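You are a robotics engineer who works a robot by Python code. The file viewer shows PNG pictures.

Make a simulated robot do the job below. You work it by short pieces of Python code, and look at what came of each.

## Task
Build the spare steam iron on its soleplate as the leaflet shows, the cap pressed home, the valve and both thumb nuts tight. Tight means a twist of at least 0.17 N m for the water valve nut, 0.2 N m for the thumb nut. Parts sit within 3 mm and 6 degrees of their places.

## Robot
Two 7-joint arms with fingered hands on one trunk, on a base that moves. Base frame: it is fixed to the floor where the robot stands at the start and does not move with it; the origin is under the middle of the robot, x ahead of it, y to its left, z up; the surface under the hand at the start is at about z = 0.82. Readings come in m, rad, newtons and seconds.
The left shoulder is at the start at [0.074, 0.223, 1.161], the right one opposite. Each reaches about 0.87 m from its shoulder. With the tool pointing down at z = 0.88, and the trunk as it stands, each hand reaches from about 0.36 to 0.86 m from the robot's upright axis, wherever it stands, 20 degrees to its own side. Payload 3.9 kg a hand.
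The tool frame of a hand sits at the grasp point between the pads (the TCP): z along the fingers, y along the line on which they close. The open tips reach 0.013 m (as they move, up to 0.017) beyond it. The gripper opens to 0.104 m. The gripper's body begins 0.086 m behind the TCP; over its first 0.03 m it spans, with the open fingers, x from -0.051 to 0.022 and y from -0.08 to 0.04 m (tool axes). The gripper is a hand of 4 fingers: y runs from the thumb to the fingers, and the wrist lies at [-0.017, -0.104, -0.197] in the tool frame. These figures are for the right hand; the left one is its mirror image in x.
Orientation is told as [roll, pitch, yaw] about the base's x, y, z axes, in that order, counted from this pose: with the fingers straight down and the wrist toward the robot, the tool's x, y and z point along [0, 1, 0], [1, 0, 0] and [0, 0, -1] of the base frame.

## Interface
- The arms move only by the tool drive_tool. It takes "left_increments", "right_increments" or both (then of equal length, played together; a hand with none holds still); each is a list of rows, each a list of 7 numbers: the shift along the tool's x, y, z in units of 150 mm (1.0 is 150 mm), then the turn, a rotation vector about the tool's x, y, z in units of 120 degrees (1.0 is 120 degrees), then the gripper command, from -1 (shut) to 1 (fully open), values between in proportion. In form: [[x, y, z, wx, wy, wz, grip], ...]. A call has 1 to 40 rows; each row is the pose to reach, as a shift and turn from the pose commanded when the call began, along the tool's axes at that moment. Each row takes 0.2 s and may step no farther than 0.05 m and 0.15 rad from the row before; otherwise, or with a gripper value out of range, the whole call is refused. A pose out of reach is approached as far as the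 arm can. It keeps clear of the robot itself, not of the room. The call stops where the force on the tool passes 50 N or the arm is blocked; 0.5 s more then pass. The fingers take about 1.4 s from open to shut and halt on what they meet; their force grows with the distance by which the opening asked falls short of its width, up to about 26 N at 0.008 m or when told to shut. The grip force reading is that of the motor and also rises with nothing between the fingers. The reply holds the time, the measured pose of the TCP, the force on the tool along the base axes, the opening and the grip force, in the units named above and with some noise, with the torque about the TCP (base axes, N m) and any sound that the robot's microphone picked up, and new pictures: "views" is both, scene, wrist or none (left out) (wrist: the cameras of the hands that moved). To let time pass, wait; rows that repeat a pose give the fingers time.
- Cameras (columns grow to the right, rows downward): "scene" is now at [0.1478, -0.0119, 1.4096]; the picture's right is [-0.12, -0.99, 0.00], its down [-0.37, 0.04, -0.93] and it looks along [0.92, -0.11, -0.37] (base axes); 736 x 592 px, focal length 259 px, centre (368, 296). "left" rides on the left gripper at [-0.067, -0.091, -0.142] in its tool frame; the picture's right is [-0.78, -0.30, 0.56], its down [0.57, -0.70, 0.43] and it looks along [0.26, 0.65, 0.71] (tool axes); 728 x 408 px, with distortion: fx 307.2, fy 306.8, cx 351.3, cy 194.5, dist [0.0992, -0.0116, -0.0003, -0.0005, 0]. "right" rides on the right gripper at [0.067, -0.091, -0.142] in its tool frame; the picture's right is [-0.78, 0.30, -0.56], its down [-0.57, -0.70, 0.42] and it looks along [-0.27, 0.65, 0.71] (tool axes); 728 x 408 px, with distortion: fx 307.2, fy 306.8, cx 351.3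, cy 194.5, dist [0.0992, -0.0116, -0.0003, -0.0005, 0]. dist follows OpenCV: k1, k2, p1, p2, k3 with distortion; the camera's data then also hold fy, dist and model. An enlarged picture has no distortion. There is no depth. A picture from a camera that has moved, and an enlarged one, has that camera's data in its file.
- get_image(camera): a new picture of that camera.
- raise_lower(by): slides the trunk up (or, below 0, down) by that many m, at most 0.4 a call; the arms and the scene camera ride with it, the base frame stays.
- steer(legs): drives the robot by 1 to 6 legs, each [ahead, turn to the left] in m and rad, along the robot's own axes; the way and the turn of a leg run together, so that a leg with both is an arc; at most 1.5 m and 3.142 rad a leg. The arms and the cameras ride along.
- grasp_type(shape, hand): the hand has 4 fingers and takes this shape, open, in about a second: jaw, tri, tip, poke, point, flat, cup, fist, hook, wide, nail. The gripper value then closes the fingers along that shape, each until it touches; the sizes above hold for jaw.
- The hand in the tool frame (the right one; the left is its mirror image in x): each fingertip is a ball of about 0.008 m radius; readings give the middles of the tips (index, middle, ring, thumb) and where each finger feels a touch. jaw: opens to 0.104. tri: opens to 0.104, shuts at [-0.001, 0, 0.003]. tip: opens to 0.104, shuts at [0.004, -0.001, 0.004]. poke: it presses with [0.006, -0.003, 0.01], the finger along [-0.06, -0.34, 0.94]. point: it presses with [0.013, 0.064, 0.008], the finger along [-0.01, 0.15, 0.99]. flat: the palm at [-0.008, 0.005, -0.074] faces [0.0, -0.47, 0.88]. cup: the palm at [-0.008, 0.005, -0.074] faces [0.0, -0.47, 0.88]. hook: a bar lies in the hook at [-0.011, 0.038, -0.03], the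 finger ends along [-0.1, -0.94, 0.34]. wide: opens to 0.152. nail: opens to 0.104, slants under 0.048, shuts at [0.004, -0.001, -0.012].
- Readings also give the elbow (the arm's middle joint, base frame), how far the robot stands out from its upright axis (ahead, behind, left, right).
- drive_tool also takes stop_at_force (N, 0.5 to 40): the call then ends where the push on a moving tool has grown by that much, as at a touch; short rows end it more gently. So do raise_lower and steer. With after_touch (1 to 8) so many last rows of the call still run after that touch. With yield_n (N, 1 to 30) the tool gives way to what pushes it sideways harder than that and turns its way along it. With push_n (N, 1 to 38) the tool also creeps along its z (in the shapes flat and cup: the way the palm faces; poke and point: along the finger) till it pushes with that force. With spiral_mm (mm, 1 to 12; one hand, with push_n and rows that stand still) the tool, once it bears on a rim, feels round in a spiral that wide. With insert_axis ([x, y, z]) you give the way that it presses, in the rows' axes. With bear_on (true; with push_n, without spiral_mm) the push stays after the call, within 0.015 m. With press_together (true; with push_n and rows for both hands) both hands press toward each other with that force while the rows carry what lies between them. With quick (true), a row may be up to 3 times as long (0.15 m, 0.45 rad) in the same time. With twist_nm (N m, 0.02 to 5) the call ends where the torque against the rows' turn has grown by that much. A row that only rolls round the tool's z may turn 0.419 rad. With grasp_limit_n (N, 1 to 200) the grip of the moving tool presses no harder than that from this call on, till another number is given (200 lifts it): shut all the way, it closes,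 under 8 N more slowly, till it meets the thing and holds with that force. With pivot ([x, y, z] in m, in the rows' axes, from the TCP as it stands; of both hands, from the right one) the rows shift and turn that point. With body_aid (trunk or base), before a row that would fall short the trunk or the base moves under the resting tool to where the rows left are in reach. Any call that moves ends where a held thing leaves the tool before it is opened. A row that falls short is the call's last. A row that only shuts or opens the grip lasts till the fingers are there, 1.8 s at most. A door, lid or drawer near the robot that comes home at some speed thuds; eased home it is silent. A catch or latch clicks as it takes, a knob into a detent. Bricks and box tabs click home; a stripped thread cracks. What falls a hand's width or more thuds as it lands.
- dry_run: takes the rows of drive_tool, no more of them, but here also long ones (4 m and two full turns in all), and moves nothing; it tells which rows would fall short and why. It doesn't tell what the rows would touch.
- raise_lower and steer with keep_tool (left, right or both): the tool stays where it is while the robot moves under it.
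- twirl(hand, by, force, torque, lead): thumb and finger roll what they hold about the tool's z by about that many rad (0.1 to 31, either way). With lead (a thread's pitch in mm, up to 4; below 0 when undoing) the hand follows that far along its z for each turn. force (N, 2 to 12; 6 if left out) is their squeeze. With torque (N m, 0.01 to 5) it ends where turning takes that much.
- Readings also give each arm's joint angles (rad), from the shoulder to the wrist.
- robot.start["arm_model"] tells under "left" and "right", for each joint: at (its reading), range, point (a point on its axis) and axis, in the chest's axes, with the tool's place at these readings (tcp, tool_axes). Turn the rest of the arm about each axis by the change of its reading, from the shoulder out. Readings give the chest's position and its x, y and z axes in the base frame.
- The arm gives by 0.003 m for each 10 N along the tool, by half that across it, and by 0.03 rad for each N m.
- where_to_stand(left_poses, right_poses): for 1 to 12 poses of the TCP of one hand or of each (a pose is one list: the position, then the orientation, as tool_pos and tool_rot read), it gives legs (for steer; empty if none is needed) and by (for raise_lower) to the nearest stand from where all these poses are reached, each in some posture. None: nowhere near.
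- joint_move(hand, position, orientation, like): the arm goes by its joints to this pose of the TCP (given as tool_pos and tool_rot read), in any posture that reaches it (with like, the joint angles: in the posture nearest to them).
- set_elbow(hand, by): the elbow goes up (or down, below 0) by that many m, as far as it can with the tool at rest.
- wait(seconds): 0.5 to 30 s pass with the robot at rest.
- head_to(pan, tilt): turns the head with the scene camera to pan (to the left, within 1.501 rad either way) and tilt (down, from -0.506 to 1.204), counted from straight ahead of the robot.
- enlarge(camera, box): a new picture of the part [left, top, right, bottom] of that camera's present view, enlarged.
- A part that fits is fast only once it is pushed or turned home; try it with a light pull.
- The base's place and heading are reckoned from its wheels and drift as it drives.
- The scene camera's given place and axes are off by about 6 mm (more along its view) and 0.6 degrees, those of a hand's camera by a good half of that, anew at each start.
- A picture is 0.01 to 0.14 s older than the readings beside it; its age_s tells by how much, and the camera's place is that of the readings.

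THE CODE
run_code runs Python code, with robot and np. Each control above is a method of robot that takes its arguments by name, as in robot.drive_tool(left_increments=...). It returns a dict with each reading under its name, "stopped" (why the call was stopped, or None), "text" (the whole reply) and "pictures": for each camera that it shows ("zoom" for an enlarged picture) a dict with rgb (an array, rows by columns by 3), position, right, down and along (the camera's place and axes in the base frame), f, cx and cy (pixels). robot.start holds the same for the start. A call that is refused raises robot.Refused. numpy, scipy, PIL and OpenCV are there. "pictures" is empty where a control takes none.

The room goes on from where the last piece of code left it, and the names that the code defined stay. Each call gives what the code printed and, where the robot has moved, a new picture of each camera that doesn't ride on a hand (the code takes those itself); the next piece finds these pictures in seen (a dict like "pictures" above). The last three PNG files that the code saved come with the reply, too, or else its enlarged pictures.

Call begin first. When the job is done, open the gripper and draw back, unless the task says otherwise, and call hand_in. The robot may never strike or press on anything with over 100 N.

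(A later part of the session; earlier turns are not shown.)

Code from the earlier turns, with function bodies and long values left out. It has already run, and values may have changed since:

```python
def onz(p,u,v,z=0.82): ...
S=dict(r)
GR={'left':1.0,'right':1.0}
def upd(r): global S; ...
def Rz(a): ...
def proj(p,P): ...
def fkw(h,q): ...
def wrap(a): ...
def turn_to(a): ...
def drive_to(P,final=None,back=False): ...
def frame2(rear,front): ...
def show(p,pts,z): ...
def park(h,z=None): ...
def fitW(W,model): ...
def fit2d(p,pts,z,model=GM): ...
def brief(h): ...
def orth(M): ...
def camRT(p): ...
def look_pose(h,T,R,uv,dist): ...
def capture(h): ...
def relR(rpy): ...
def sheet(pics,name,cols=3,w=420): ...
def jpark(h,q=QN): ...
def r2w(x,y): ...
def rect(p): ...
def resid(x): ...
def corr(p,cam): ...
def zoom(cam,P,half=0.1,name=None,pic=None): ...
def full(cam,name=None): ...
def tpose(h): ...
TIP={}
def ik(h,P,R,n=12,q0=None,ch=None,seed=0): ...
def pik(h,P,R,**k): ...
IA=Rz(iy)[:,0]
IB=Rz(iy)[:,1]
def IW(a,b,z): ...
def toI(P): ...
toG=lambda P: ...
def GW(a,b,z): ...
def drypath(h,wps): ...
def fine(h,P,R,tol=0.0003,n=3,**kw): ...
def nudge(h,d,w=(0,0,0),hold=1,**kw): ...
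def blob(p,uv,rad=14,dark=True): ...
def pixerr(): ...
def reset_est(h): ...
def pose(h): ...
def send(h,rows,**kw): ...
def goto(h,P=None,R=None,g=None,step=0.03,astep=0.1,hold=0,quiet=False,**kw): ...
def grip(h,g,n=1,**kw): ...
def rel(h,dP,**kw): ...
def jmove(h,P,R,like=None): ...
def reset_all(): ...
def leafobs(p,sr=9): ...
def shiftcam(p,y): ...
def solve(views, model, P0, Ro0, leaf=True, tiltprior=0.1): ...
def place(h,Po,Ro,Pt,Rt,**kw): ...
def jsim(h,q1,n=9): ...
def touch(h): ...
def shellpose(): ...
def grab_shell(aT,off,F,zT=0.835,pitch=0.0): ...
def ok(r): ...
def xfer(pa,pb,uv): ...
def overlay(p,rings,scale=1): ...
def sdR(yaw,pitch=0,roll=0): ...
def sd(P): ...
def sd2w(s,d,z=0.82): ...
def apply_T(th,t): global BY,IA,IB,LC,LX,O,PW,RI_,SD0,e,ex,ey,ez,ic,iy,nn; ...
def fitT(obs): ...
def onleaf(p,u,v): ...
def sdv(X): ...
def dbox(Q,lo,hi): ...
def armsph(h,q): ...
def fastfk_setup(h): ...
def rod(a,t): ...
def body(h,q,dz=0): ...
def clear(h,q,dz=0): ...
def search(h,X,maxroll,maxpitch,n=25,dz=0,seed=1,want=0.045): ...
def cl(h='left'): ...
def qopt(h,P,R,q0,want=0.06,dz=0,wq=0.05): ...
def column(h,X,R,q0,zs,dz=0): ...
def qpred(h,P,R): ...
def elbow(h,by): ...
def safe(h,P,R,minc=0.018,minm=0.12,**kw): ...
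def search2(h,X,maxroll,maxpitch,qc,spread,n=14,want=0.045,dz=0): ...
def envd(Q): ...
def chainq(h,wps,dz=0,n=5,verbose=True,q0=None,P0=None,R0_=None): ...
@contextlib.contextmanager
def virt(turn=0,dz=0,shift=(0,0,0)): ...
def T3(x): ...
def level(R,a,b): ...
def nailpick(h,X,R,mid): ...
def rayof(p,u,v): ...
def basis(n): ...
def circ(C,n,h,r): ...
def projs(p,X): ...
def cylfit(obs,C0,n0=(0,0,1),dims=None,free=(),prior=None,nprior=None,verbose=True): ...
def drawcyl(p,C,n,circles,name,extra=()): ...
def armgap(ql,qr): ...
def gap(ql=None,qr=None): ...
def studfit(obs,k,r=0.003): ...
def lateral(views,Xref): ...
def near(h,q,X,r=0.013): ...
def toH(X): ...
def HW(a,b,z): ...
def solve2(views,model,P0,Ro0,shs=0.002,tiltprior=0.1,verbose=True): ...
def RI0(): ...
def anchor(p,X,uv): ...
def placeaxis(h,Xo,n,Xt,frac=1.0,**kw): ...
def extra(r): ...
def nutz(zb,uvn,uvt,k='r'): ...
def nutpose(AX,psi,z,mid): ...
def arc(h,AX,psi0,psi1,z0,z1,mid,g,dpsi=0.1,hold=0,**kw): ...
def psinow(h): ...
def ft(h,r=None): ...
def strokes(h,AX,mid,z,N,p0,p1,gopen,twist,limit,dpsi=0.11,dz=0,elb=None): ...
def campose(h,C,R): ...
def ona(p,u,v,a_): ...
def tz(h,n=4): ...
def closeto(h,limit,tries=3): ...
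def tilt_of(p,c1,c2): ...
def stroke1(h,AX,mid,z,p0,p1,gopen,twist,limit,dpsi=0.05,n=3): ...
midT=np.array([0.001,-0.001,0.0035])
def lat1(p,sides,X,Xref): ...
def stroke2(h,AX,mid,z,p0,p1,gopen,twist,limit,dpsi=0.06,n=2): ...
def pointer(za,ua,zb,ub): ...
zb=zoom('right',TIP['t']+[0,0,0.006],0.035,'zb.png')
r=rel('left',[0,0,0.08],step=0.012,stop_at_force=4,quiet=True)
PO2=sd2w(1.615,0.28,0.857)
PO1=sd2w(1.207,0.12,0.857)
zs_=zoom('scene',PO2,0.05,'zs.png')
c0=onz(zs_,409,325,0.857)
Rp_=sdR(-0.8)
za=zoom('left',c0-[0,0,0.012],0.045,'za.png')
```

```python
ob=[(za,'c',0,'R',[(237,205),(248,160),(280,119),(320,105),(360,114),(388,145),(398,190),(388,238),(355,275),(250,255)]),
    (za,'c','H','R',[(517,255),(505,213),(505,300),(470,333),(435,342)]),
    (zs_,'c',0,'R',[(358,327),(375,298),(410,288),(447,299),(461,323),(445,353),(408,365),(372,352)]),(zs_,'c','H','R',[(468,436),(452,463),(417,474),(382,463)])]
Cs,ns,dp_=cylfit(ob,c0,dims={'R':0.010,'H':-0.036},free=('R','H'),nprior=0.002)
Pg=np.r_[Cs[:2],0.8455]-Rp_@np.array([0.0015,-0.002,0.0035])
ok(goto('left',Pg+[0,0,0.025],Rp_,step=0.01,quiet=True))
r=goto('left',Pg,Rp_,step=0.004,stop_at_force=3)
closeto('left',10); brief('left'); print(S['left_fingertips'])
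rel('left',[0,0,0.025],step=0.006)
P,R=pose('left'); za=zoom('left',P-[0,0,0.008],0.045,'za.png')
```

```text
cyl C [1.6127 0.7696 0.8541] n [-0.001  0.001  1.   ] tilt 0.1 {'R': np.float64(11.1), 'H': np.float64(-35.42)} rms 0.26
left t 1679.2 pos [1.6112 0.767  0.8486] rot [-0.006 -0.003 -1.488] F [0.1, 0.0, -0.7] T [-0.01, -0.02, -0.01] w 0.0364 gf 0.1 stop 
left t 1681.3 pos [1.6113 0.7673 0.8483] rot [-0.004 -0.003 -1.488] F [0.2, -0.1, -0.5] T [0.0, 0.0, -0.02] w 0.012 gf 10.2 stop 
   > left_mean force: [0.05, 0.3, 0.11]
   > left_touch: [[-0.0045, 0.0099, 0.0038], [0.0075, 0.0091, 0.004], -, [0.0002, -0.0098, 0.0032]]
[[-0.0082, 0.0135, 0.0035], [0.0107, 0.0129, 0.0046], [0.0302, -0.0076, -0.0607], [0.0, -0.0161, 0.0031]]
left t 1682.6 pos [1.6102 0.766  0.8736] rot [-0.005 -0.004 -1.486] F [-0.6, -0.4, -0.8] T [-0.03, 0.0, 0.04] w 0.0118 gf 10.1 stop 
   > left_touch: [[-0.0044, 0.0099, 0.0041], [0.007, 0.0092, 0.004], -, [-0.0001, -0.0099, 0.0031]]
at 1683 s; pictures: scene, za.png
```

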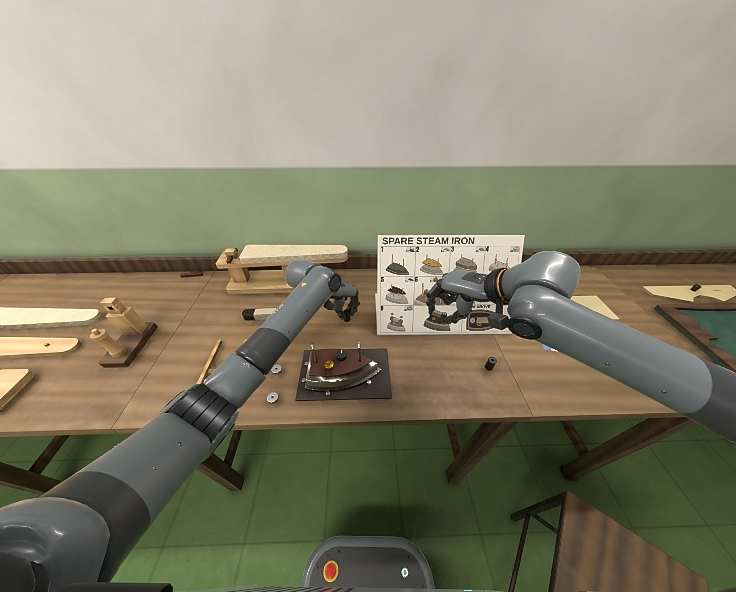

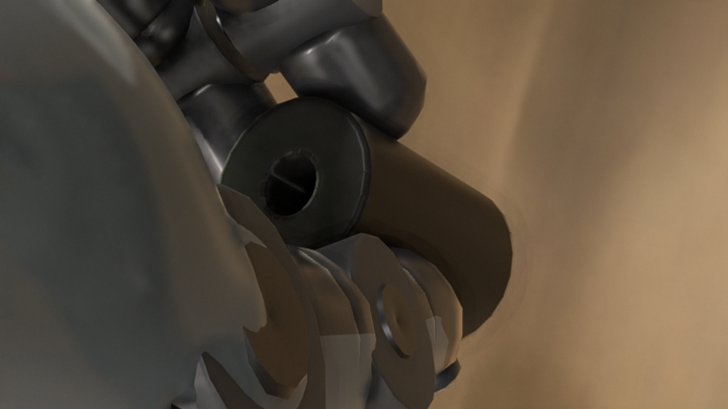

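```python
ok(safe('left',np.r_[P[:2],1.03],Rp_,step=0.025,minc=0.005))
_envd3=envd
def envd(Q):
    d=_envd3(Q); d.pop('post2',None); return d
Rq_=sdR(-0.3); offP=np.array([0.001,0.001,0])
Pt=TIP['r']-Rq_@offP; Pt[2]=1.002
ok(safe('left',Pt+[0,0,0.025],Rq_,step=0.025))
RobsR=relR([0,-0.55,1.3]); PobsR=look_pose('right',IW(-0.056,0,0.975),RobsR,(172,200),0.33); print(sd(PobsR))
qs2=chainq('right',[(PobsR,RobsR)]); print(gap(None,qs2[-1]))
if gap(None,qs2[-1])[0]>0.04:
    ok(safe('right',PobsR,RobsR,step=0.03,astep=0.1))
    ok(goto('left',Pt,Rq_,step=0.008,stop_at_force=3))
    T_=TIP['r']+[0,0,0.02]
    za=zoom('left',T_,0.05,'za.png'); zb=zoom('right',T_,0.055,'zb.png')
```

```text
q [ 0.86  0.35 -0.36  1.43  0.8  -1.42 -0.17] elbow [ 1.813 -0.09   1.092] tcp [1.611 0.277 1.031] [(0.063, 'leaf', 'index'), (0.146, 'iron', 'fore0'), (0.148, 'gus1', 'index')]
   q [ 0.3   0.44 -0.35  2.3   0.38 -1.72  0.42] elbow [ 1.869 -0.221  0.995] tcp [1.678 0.099 1.027] [(0.081, 'iron', 'index'), (0.225, 'leaf', 'index'), (0.238, 'table', 'index')]
[1.533 0.183 1.086]
[1.533 0.183 1.086] [ 0.74  0.79 -0.54  1.83  1.7  -0.87 -0.57] mg 0.69 (0.15, 'iron', 'thumb') [(0.15, 'iron', 'thumb'), (0.166, 'leaf', 'palm'), (0.185, 'gus1', 'palm')]
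(np.float64(0.094), 'palm', 'index')
   q [ 0.76  0.83 -0.58  1.84  1.74 -0.83 -0.58] elbow [ 1.144 -0.133  1.127] tcp [1.533 0.182 1.085] [(0.149, 'iron', 'thumb'), (0.166, 'leaf', 'palm'), (0.186, 'gus1', 'palm')]
left t 1690.0 pos [1.5118 0.9305 1.0009] rot [ 0.001 -0.004 -0.98 ] F [-0.1, 0.9, -0.1] T [-0.02, 0.03, 0.0] w 0.0118 gf 9.8 stop 
   > left_touch: [[-0.0039, 0.01, 0.0037], [0.0073, 0.0094, 0.0042], -, [-0.0001, -0.0094, 0.0027]]
at 1690 s; pictures: scene, za.png, zb.png
```

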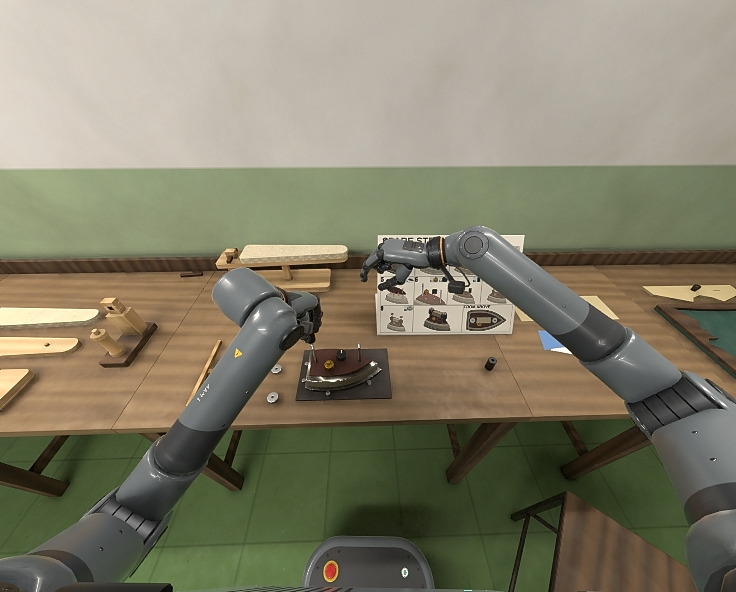

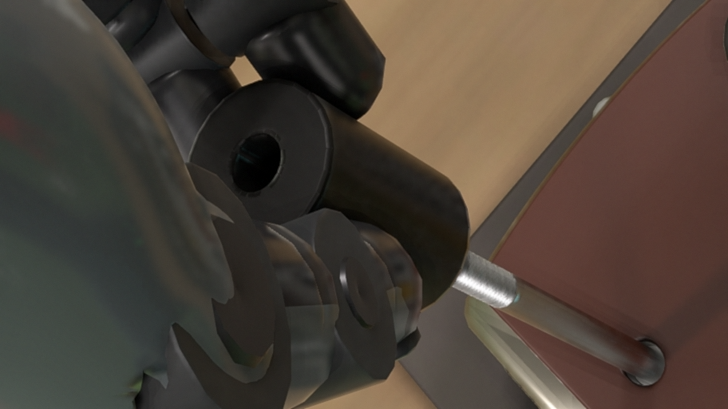

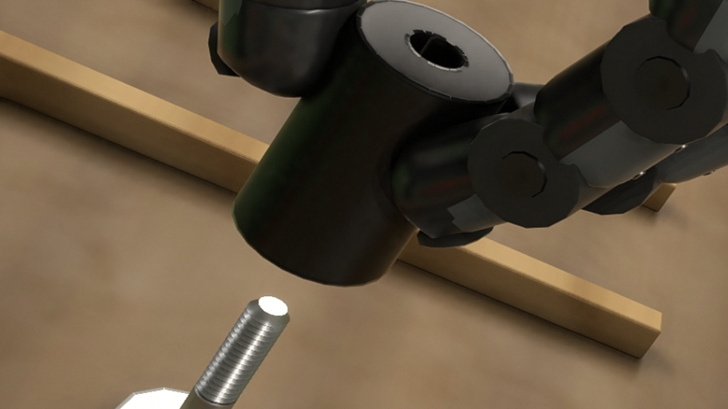

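```python
def anchor_lat(p,sides,X):
    o=np.array(p['position']); hdir=X[:2]-o[:2]; dist=np.linalg.norm(hdir); hdir/=dist; m=np.array([-hdir[1],hdir[0]])
    ls=[(rayof(p,*q)[1][:2]@m)/(rayof(p,*q)[1][:2]@hdir)*dist for q in sides]
    q=dict(p); q['position']=o-np.r_[m,0]*np.mean(ls); print('  lat anchor',(np.array(ls)*1e3).round(1)); return q
def fit2(A1,obA,B1,obB,C0,dims,free=()):
    best=None
    from scipy.optimize import minimize_scalar
    def run(dz,verbose=False):
        A2=dict(A1); A2['position']=A1['position']+np.array([0,0,dz])
        ob=[(A2,)+o for o in obA]+[(B1,)+o for o in obB]
        return A2,ob
    # vertical shift from the axis points seen in both views
    pa=[o for o in obA if o[0]=='p'][0][3][0]; pb=[o for o in obB if o[0]=='p'][0][3][0]
    o1,d1=rayof(A1,*pa); o2,d2=rayof(B1,*pb); t=np.linalg.solve(np.c_[d1[:2],-d2[:2]],(o2-o1)[:2]); dz=(o2+d2*t[1])[2]-(o1+d1*t[0])[2]; print('  dz cam A %.2f mm'%(dz*1e3))
    A2,ob=run(dz); C,n,d=cylfit(ob,C0,dims=dims,free=free); return C,n,d,A2
A1=anchor_lat(za,[(470,251),(515,275),(453,287),(498,309)],TIP['r']); B1=anchor(zb,TIP['r'],(273,305))
obA=[('p',0,0,[(257,162)]),('c',0,'R',[(188,163),(205,122),(236,90),(275,80),(312,94),(331,130),(328,175),(310,210)]),('c','H','R',[(469,225),(460,193),(462,262),(440,297)]),('s',0,'R',[(380,133),(440,172)])]
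obB=[('p',0,0,[(436,50)]),('c',0,'R',[(358,20),(385,0),(430,7),(475,30),(505,60),(513,85),(490,103),(440,96),(390,68)]),('c','H','R',[(233,212),(250,247),(290,273),(340,286),(378,279)]),('s',0,'R',[(240,190),(285,120),(400,255),(415,231)])]
P,R=pose('left')
Cs,ns,dp_,A2=fit2(A1,obA,B1,obB,P+[0,0,0.007],{'R':0.011,'H':-0.035},('R','H'))
def report(Bo,ns,k):
    E=Bo-TIP[k]; print('bottom - tip (a,b,z)',(np.array([E@IA,E@IB,E[2]])*1e3).round(2),'tilt (a,b)',np.degrees([ns@IA,ns@IB]).round(1))
Bo=Cs+ns*dp_['H']; report(Bo,ns,'r')
```

```text
lat anchor [-2.3 -2.3  3.7  3.7]
  cam shift [0.1 0.7 0.7]
  dz cam A 2.05 mm
cyl C [1.5151 0.9299 1.0086] n [-0.    -0.011  1.   ] tilt 0.6 {'R': np.float64(10.93), 'H': np.float64(-35.87)} rms 0.11
bottom - tip (a,b,z) [ 0.19 -0.67 14.39] tilt (a,b) [0.5 0.4]
at 1690 s; pictures: none, as the robot has not moved
```

```python
placeaxis('left',Bo,ns,TIP['r']+[0,0,0.004],frac=0,step=0.004,stop_at_force=3)
T_=TIP['r']+[0,0,0.015]
za=zoom('left',T_,0.05,'za.png'); zb=zoom('right',T_,0.055,'zb.png')
```

```text
left t 1691.0 pos [1.5149 0.9321 0.9906] rot [ 0.003 -0.004 -0.98 ] F [-0.4, 0.0, 0.8] T [-0.01, 0.02, 0.01] w 0.0118 gf 9.5 stop 
   > left_touch: [[-0.0038, 0.011, 0.0043], [0.0071, 0.009, 0.0035], -, [-0.0004, -0.009, 0.0036]]
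at 1691 s; pictures: scene, za.png, zb.png
```

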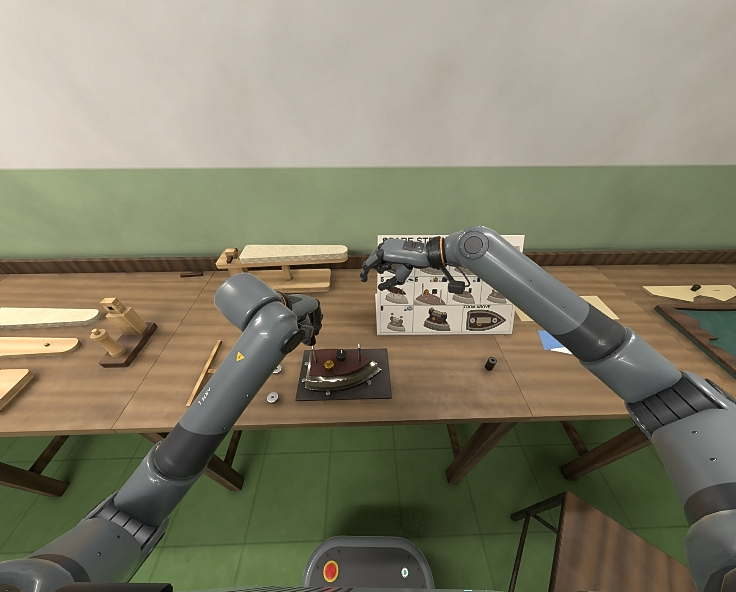

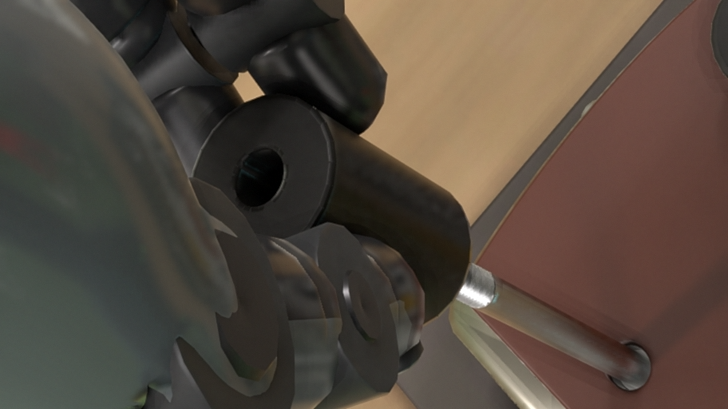

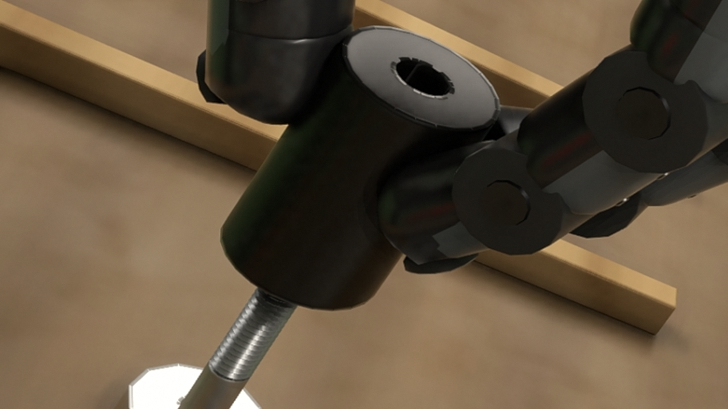

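```python
d_=lateral([(za,[(472,262),(496,277),(456,299),(478,310)],(259,177)),(zb,[(257,288),(209,365),(297,306),(250,379)],[(226,221),(388,277)])],TIP['r'])
if np.linalg.norm(d_)<0.0016:
    rel('left',[-d_[0],-d_[1],-0.0018],quiet=True)
    r=rel('left',[0,0,-0.03],step=0.003,stop_at_force=2.8)
    zb=zoom('right',TIP['r'],0.06,'zb.png')
```

```text
stud lats [-1.37 -1.09  4.66  4.69] part 1.86 diff 0.14 dir [0.34 0.94]
  stud lats [ 2.49  2.25 -3.29 -3.43] part -0.39 diff 0.11 dir [-0.72  0.69]
  offset mm [-0.01  0.15] (a,b) [-0.11 -0.09]
left t 1694.2 pos [1.5139 0.9306 0.9596] rot [ 0.003 -0.004 -0.98 ] F [-0.4, 0.5, -0.7] T [0.03, -0.02, 0.01] w 0.0118 gf 10.7 stop 
   > left_touch: [[-0.0037, 0.01, 0.0039], [0.0072, 0.0092, 0.0037], -, [-0.0009, -0.0095, 0.003]]
at 1694 s; pictures: scene, zb.png
```

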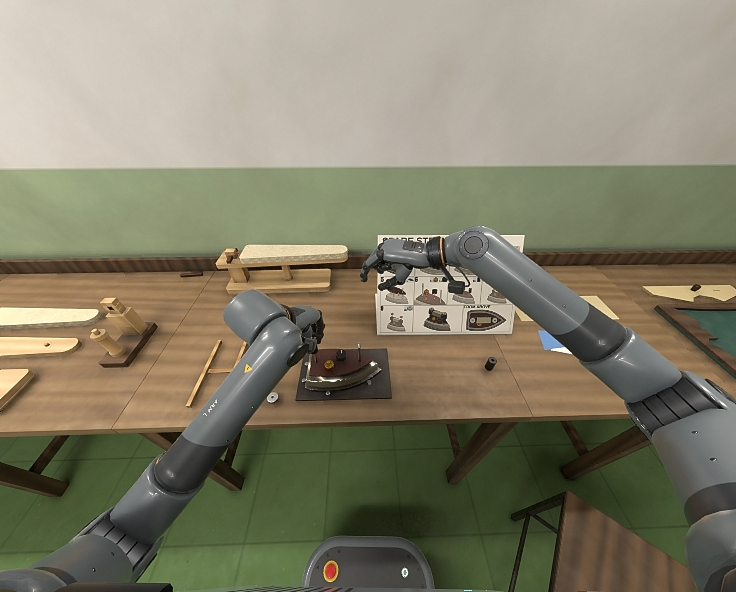

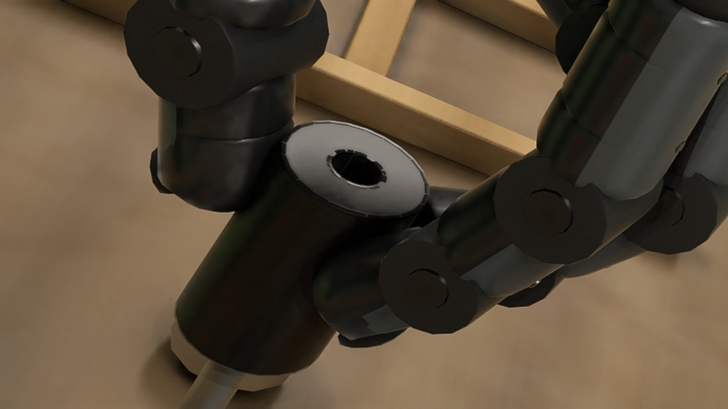

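```python
P,R=pose('left')
r=goto('left',np.r_[P[:2],0.9105],R,step=0.004,stop_at_force=2.8); extra(r)
zb=zoom('right',IW(-0.03,0,0.90),0.08,'zb0.png')
r=grip('left',-0.35,2); extra(r)
r=rel('left',[0,0,0.10],step=0.012,stop_at_force=4,quiet=True); extra(r)
zb=zoom('right',IW(-0.03,0,0.90),0.08,'zb.png')
zs_=zoom('scene',PO1,0.05,'zs.png')
```

```text
left t 1697.3 pos [1.5135 0.9309 0.9109] rot [ 0.003 -0.004 -0.98 ] F [0.8, -1.4, 0.6] T [-0.03, -0.03, 0.0] w 0.0125 gf 6.4 stop 
   > left_touch: [[-0.0032, 0.0098, 0.0043], [0.0071, 0.0089, 0.0037], -, [0.0003, -0.0092, 0.003]]

left t 1698.9 pos [1.5136 0.9308 0.9108] rot [ 0.001 -0.004 -0.98 ] F [0.1, 0.2, 0.5] T [0.0, 0.02, 0.01] w 0.0338 gf 0.1 stop 
   > left_mean force: [0.0, -0.15, 0.5]
at 1703 s; pictures: scene, zb0.png, zb.png, zs.png
```

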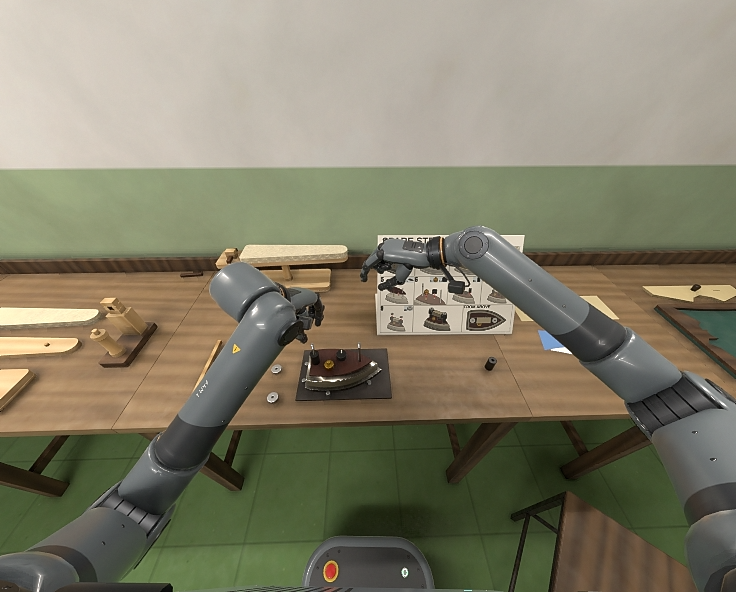

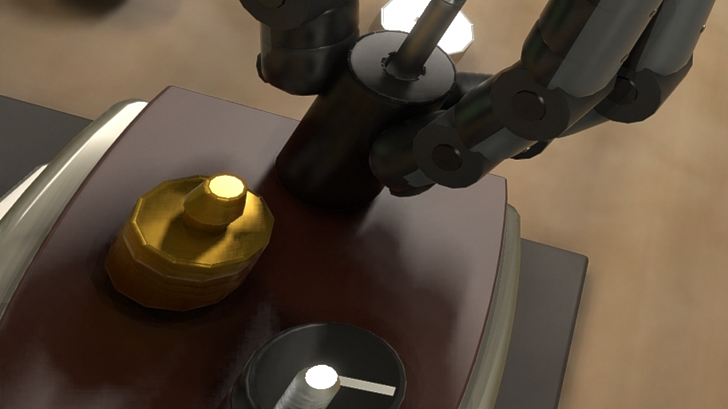

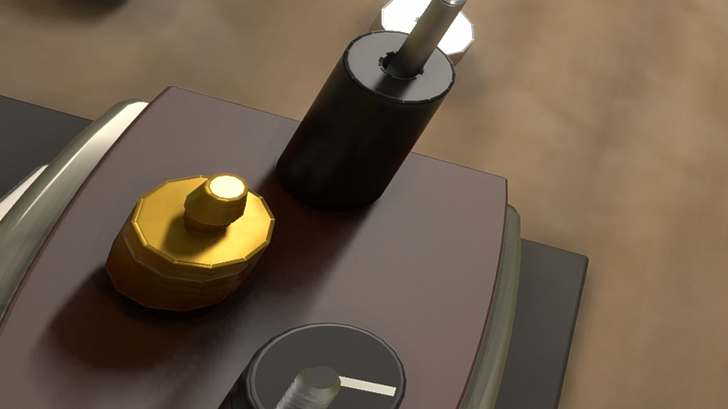

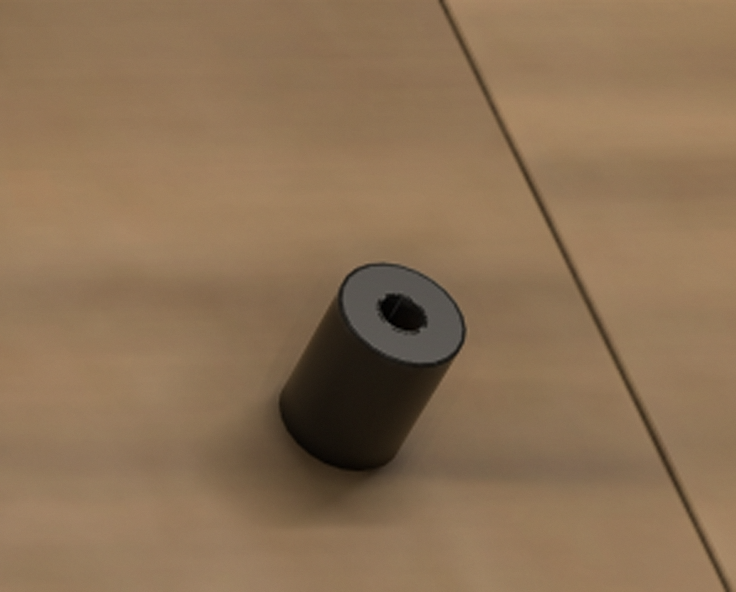

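```python
c0=onz(zs_,402,313,0.8555); print(sd(c0)); Rp_=sdR(0.2); midTR=np.array([-0.0015,-0.002,0.0035])
ok(safe('right',sd2w(1.30,0.12,1.02),sdR(0.4,-0.1),step=0.03,astep=0.1))
r=robot.grasp_type(shape='tri',hand='right'); upd(r); GR['right']=1.0; reset_all()
grip('right',-0.28,2,grasp_limit_n=10,quiet=True)
ok(safe('right',np.r_[c0[:2],0.97]-Rp_@midTR,Rp_,step=0.03))
ok(safe('right',np.r_[c0[:2],0.89]-Rp_@midTR,Rp_,step=0.02))
za=zoom('right',c0-[0,0,0.012],0.045,'za.png'); print(proj(za,c0))
Robs=relR([0,-0.55,-1.3]); Pobs=look_pose('left',IW(0.056,0,0.975),Robs,(530,200),0.33); print(sd(Pobs))
ok(safe('left',Pobs,Robs,step=0.03,astep=0.1))
```

```text
[1.206 0.126 0.856]
   q [ 0.28  1.44 -0.45  2.29  0.97 -0.86  0.61] elbow [ 1.035 -0.275  1.207] tcp [1.299 0.12  1.02 ] [(0.171, 'leaf', 'index'), (0.235, 'gus2', 'palm'), (0.237, 'table', 'index')]
right t 1709.0 pos [1.2936 0.6216 1.0193] rot [ 0.004 -0.098 -0.281] F [-0.2, -0.7, -0.1] T [0.02, 0.03, 0.03] w 0.0371 gf 0.0 stop 
   > right_mean force: [0.15, -0.27, -0.08]
   q [ 0.18  1.49 -0.43  2.14  0.99 -0.83  0.64] elbow [ 1.031 -0.294  1.216] tcp [1.209 0.127 0.974] [(0.135, 'leaf', 'index'), (0.187, 'table', 'index'), (0.211, 'gus2', 'palm')]
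   q [ 0.15  1.31 -0.56  2.02  0.78 -0.77  0.63] elbow [ 1.04  -0.29   1.158] tcp [1.209 0.127 0.894] [(0.094, 'leaf', 'index'), (0.106, 'table', 'index'), (0.222, 'gus2', 'palm')]
[410.86686353 191.41085616]
[1.71  0.187 1.087]
   q [ 0.52  0.48  0.16  1.72  1.54 -1.56 -0.8 ] elbow [ 1.884 -0.163  1.04 ] tcp [1.71  0.187 1.088] [(0.153, 'iron', 'thumb'), (0.242, 'leaf', 'index'), (0.281, 'table', 'thumb')]
at 1714 s; pictures: scene, za.png
```

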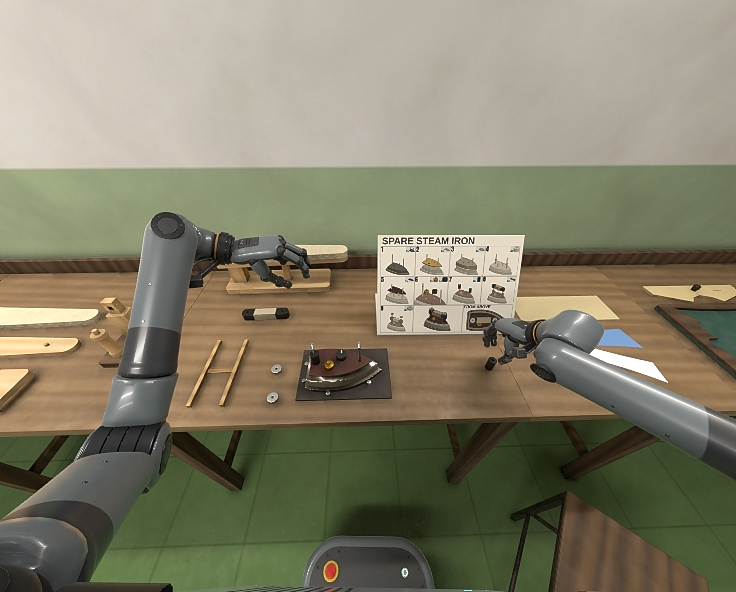

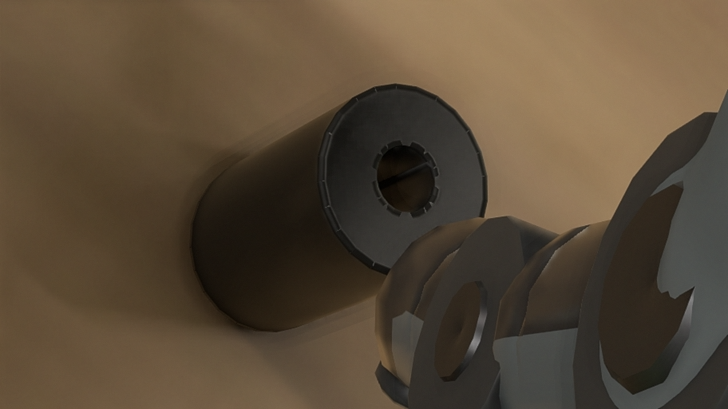

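```python
c1=onz(za,406,179,0.856); print((c1-c0)*1e3)
Pg=np.r_[c1[:2],0.8455]-Rp_@midTR
ok(goto('right',Pg+[0,0,0.025],Rp_,step=0.01,quiet=True))
r=goto('right',Pg,Rp_,step=0.004,stop_at_force=3)
closeto('right',10); brief('right')
rel('right',[0,0,0.025],step=0.006)
P,R=pose('right')
if S['right_finger_force']>3 and S['right_grip_width']>0.008:
    ok(safe('right',np.r_[P[:2],1.03],Rp_,step=0.025))
    Rq_=sdR(0.3); Pt=TIP['f']-Rq_@np.array([-0.001,0.001,0]); Pt[2]=1.002
    ok(safe('right',Pt+[0,0,0.025],Rq_,step=0.025)); print(gap())
    ok(goto('right',Pt,Rq_,step=0.008,stop_at_force=3))
    T_=TIP['f']+[0,0,0.02]
    za=zoom('right',T_,0.05,'za.png'); zb=zoom('left',T_,0.055,'zb.png')
```

```text
[1.26583536 0.83869395 0.5       ]
right t 1717.0 pos [1.243  0.5478 0.8481] rot [-0.007  0.002 -0.482] F [-0.1, 0.3, 0.0] T [-0.03, 0.0, 0.01] w 0.0375 gf 0.0 stop 
right t 1719.8 pos [1.243  0.5476 0.8485] rot [-0.007  0.    -0.482] F [-0.3, -0.1, -0.1] T [0.01, -0.03, -0.02] w 0.012 gf 7.6 stop 
   > right_mean force: [-0.05, -0.45, 0.1]
   > right_touch: [[0.0046, 0.0065, 0.0035], [-0.0085, 0.008, 0.0038], -, [-0.0021, -0.0103, 0.0028]]
right t 1721.1 pos [1.2424 0.5496 0.8739] rot [-0.007  0.    -0.484] F [0.2, 0.4, -0.2] T [0.03, 0.0, 0.0] w 0.012 gf 7.8 stop 
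   > right_touch: [[0.0048, 0.0066, 0.0042], [-0.0091, 0.0091, 0.004], -, [-0.0018, -0.0112, 0.0031]]
   q [ 0.22  1.6  -0.34  2.18  1.16 -0.88  0.61] elbow [ 1.031 -0.295  1.25 ] tcp [1.21  0.128 1.03 ] [(0.161, 'leaf', 'index'), (0.21, 'gus2', 'index'), (0.243, 'table', 'index')]
   q [ 0.91  0.65 -1.01  2.13  0.58 -1.54  1.13] elbow [ 1.2   -0.097  1.123] tcp [1.565 0.104 1.028] [(0.083, 'iron', 'index'), (0.192, 'leaf', 'index'), (0.238, 'table', 'index')]
(np.float64(0.094), 'index', 'palm')
right t 1728.2 pos [1.4484 0.8405 1.0011] rot [-0.001 -0.002 -0.382] F [0.0, -0.6, -0.4] T [0.0, 0.02, 0.0] w 0.0126 gf 9.9 stop 
   > right_touch: [[0.0046, 0.0065, 0.0036], [-0.0092, 0.0069, 0.0044], -, [-0.0025, -0.0109, 0.0034]]
at 1728 s; pictures: scene, za.png, zb.png
```

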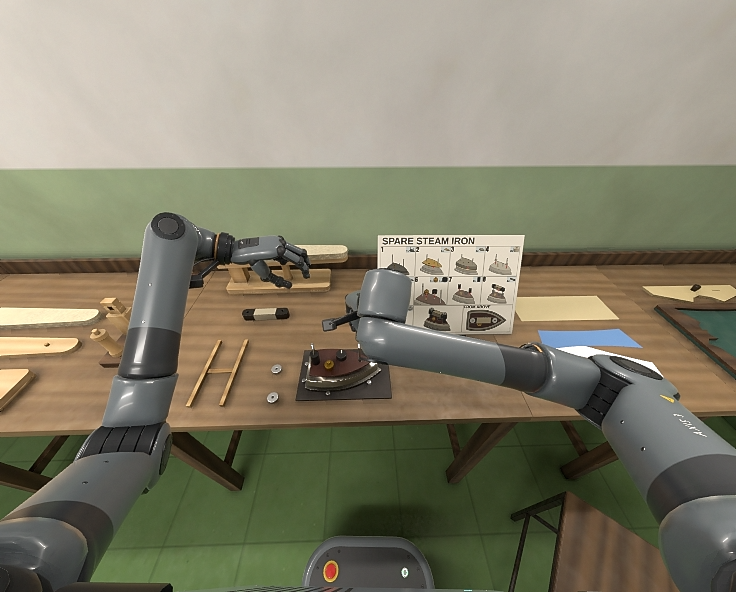

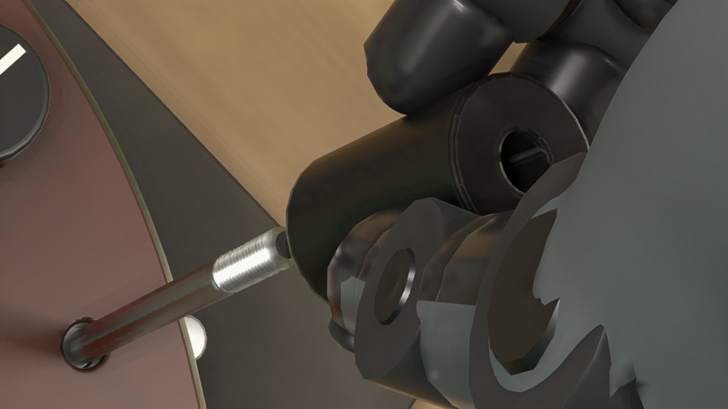

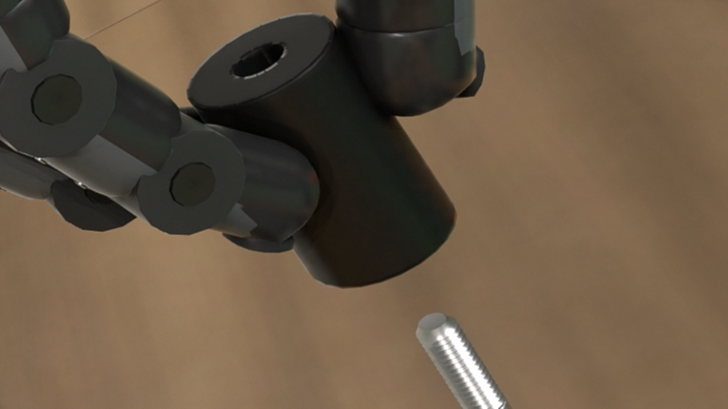

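```python
A1=anchor_lat(za,[(216,258),(272,228),(232,293),(288,264)],TIP['f']); B1=anchor(zb,TIP['f'],(433,321))
obA=[('p',0,0,[(527,162)]),('c',0,'R',[(451,140),(460,100),(483,77),(515,73),(555,92),(582,128),(457,185),(473,212)]),('c','H','R',[(286,220),(293,187),(293,256),(315,290)]),('s',0,'R',[(330,153),(395,121)])]
obB=[('p',0,0,[(258,60)]),('c',0,'R',[(187,92),(205,63),(250,31),(300,14),(330,20),(330,50),(295,82),(245,103),(205,109)]),('c','H','R',[(456,214),(440,245),(400,274),(355,287),(320,282)]),('s',0,'R',[(400,123),(440,184),(297,252),(308,270)])]
P,R=pose('right')
Cs,ns,dp_,A2=fit2(A1,obA,B1,obB,P+[0,0,0.007],{'R':0.011,'H':-0.0355},('R','H'))
Bo=Cs+ns*dp_['H']; report(Bo,ns,'f')
placeaxis('right',Bo,ns,TIP['f']+[0,0,0.004],frac=0.8 if abs(ns[2])<0.9997 else 0,step=0.004,stop_at_force=3)
T_=TIP['f']+[0,0,0.015]
za=zoom('right',T_,0.05,'za.png'); zb=zoom('left',T_,0.055,'zb.png')
```

```text
lat anchor [ 3.4  3.5 -2.4 -2.1]
  cam shift [ 0.7  0.  -0.6]
  dz cam A 1.28 mm
cyl C [1.447  0.8356 1.0092] n [-0.006 -0.056  0.998] tilt 3.2 {'R': np.float64(10.98), 'H': np.float64(-35.82)} rms 0.15
bottom - tip (a,b,z) [ 2.78  0.12 15.58] tilt (a,b) [2.8 1.7]
right t 1729.5 pos [1.4505 0.8452 0.9896] rot [-0.044 -0.014 -0.381] F [0.7, -0.7, 0.8] T [0.01, 0.01, 0.0] w 0.0124 gf 9.8 stop 
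   > right_touch: [[0.0035, 0.0073, 0.0036], [-0.0088, 0.008, 0.0048], -, [-0.0028, -0.0112, 0.0029]]
at 1730 s; pictures: scene, za.png, zb.png
```

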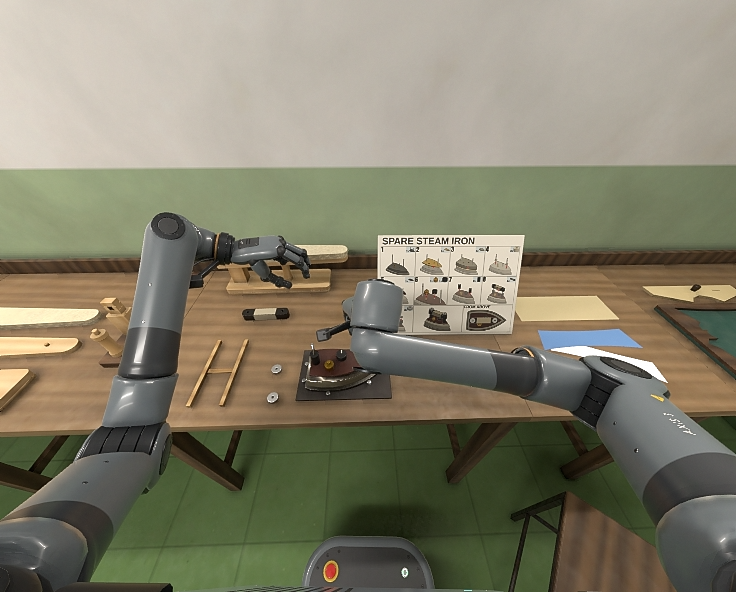

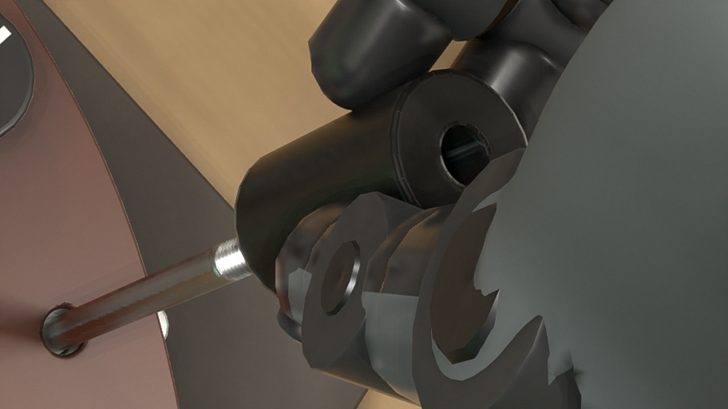

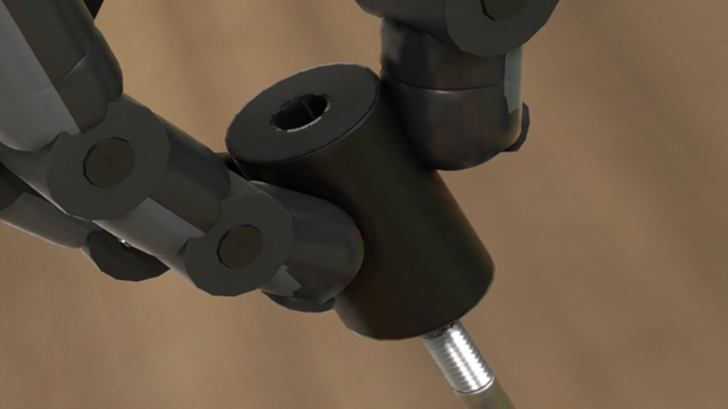

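```python
sa_=[(216,247),(237,238),(232,281),(252,273)]; sb_=[(422,338),(455,390),(460,321),(494,376)]
d0=lateral([(za,sa_,(466,155)),(zb,sb_,(300,112))],TIP['f'])
d_=lateral([(za,sa_,(466,155)),(zb,sb_,[(338,318),(491,260)])],TIP['f'])
if np.linalg.norm(d_)<0.002:
    rel('right',[-d_[0],-d_[1],-0.0018],quiet=True)
    r=rel('right',[0,0,-0.03],step=0.003,stop_at_force=2.8)
    if not r['stopped']:
        P,R=pose('right'); r=goto('right',np.r_[P[:2],0.9105],R,step=0.004,stop_at_force=2.8); extra(r)
    zb=zoom('left',IW(0.04,0,0.92),0.08,'zb.png')
```

```text
stud lats [ 3.57  3.53 -1.99 -2.  ] part 1.5 diff 0.72 dir [0.89 0.46]
  stud lats [ 2.39  2.43 -3.28 -3.2 ] part -0.17 diff 0.25 dir [ 0.83 -0.56]
  offset mm [0.59 0.43] (a,b) [-0.7   0.21]
  stud lats [ 3.57  3.53 -1.99 -2.  ] part 1.5 diff 0.72 dir [0.89 0.46]
  stud lats [ 2.39  2.43 -3.28 -3.2 ] part -0.2 diff 0.21 dir [ 0.83 -0.56]
  offset mm [0.57 0.47] (a,b) [-0.72  0.17]
right t 1732.7 pos [1.45   0.8439 0.9576] rot [-0.041 -0.014 -0.38 ] F [-0.3, 0.2, 0.1] T [-0.02, -0.01, 0.02] w 0.0125 gf 10.4 stop 
   > right_touch: [[0.0038, 0.0067, 0.0044], [-0.009, 0.0082, 0.0036], -, [-0.002, -0.0105, 0.0031]]
right t 1735.6 pos [1.4497 0.8441 0.9096] rot [-0.041 -0.014 -0.38 ] F [1.1, -0.4, 0.3] T [-0.01, 0.01, -0.01] w 0.0124 gf 9.8 stop 
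   > right_touch: [[0.0046, 0.0068, 0.0031], [-0.0089, 0.0085, 0.004], -, [-0.0023, -0.0105, 0.0022]]
at 1736 s; pictures: scene, zb.png
```

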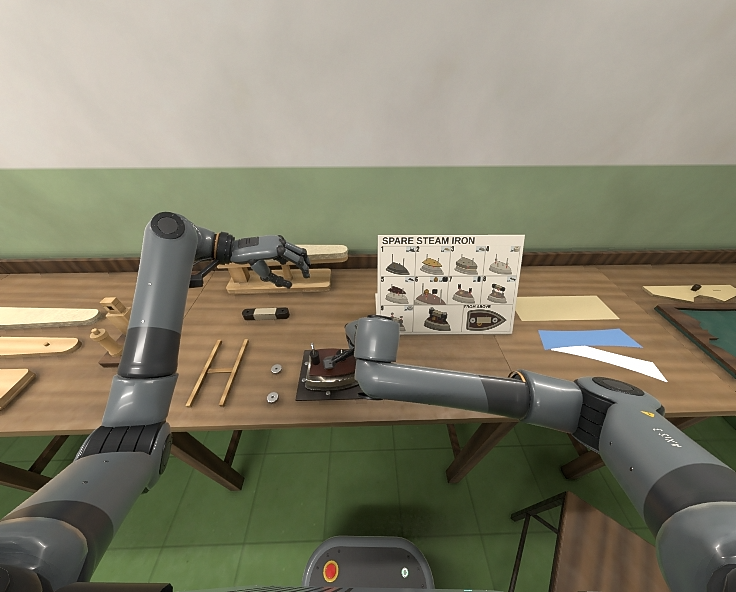

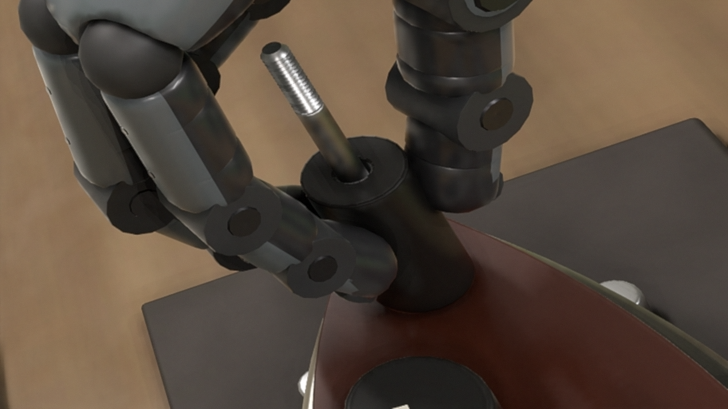

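```python
r=grip('right',-0.35,2); extra(r)
r=rel('right',[0,0,0.11],step=0.012,stop_at_force=4,quiet=True); extra(r)
ok(safe('right',sd2w(1.42,0.12,1.06),sdR(0.7,-0.2),step=0.03,astep=0.1))
zb=zoom('left',IW(0.0,0,0.91),0.11,'zb.png')
HA=sd2w(1.875,0.315,0.847); zs_=zoom('scene',HA,0.11,'zs.png')
Rv_=sdR(-0.2,-0.2); Pv_=look_pose('left',HA,Rv_,(500,190),0.27); print(sd(Pv_))
ok(safe('left',sd2w(1.85,0.22,1.05),sdR(-0.6,-0.3),step=0.03,astep=0.1)); ok(safe('left',Pv_,Rv_,step=0.03))
zc=zoom('left',HA,0.13,'zc.png')
```

```text
right t 1737.2 pos [1.4498 0.8439 0.9094] rot [-0.041 -0.014 -0.38 ] F [-0.5, -0.4, -0.1] T [0.03, 0.01, -0.02] w 0.0334 gf 0.1 stop 
   > right_mean force: [0.34, 0.24, -0.03]


   q [ 0.6   1.26 -0.65  2.32  1.01 -0.88  0.49] elbow [ 1.061 -0.212  1.185] tcp [1.42  0.121 1.06 ] [(0.161, 'iron', 'index'), (0.2, 'leaf', 'index'), (0.226, 'gus1', 'palm')]
[1.98  0.283 0.934]
   q [ 0.36  0.59  0.17  1.83  1.02 -1.35 -0.37] elbow [ 1.919 -0.206  1.034] tcp [1.851 0.22  1.049] [(0.213, 'iron', 'index'), (0.239, 'board', 'index'), (0.254, 'table', 'thumb')]
   q [ 0.47  0.6   0.12  1.31  0.79 -1.06 -0.35] elbow [ 1.914 -0.176  1.046] tcp [1.98  0.283 0.934] [(0.135, 'board', 'index'), (0.144, 'table', 'thumb'), (0.156, 'bbase', 'index')]
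at 1748 s; pictures: scene, zb.png, zs.png, zc.png
```

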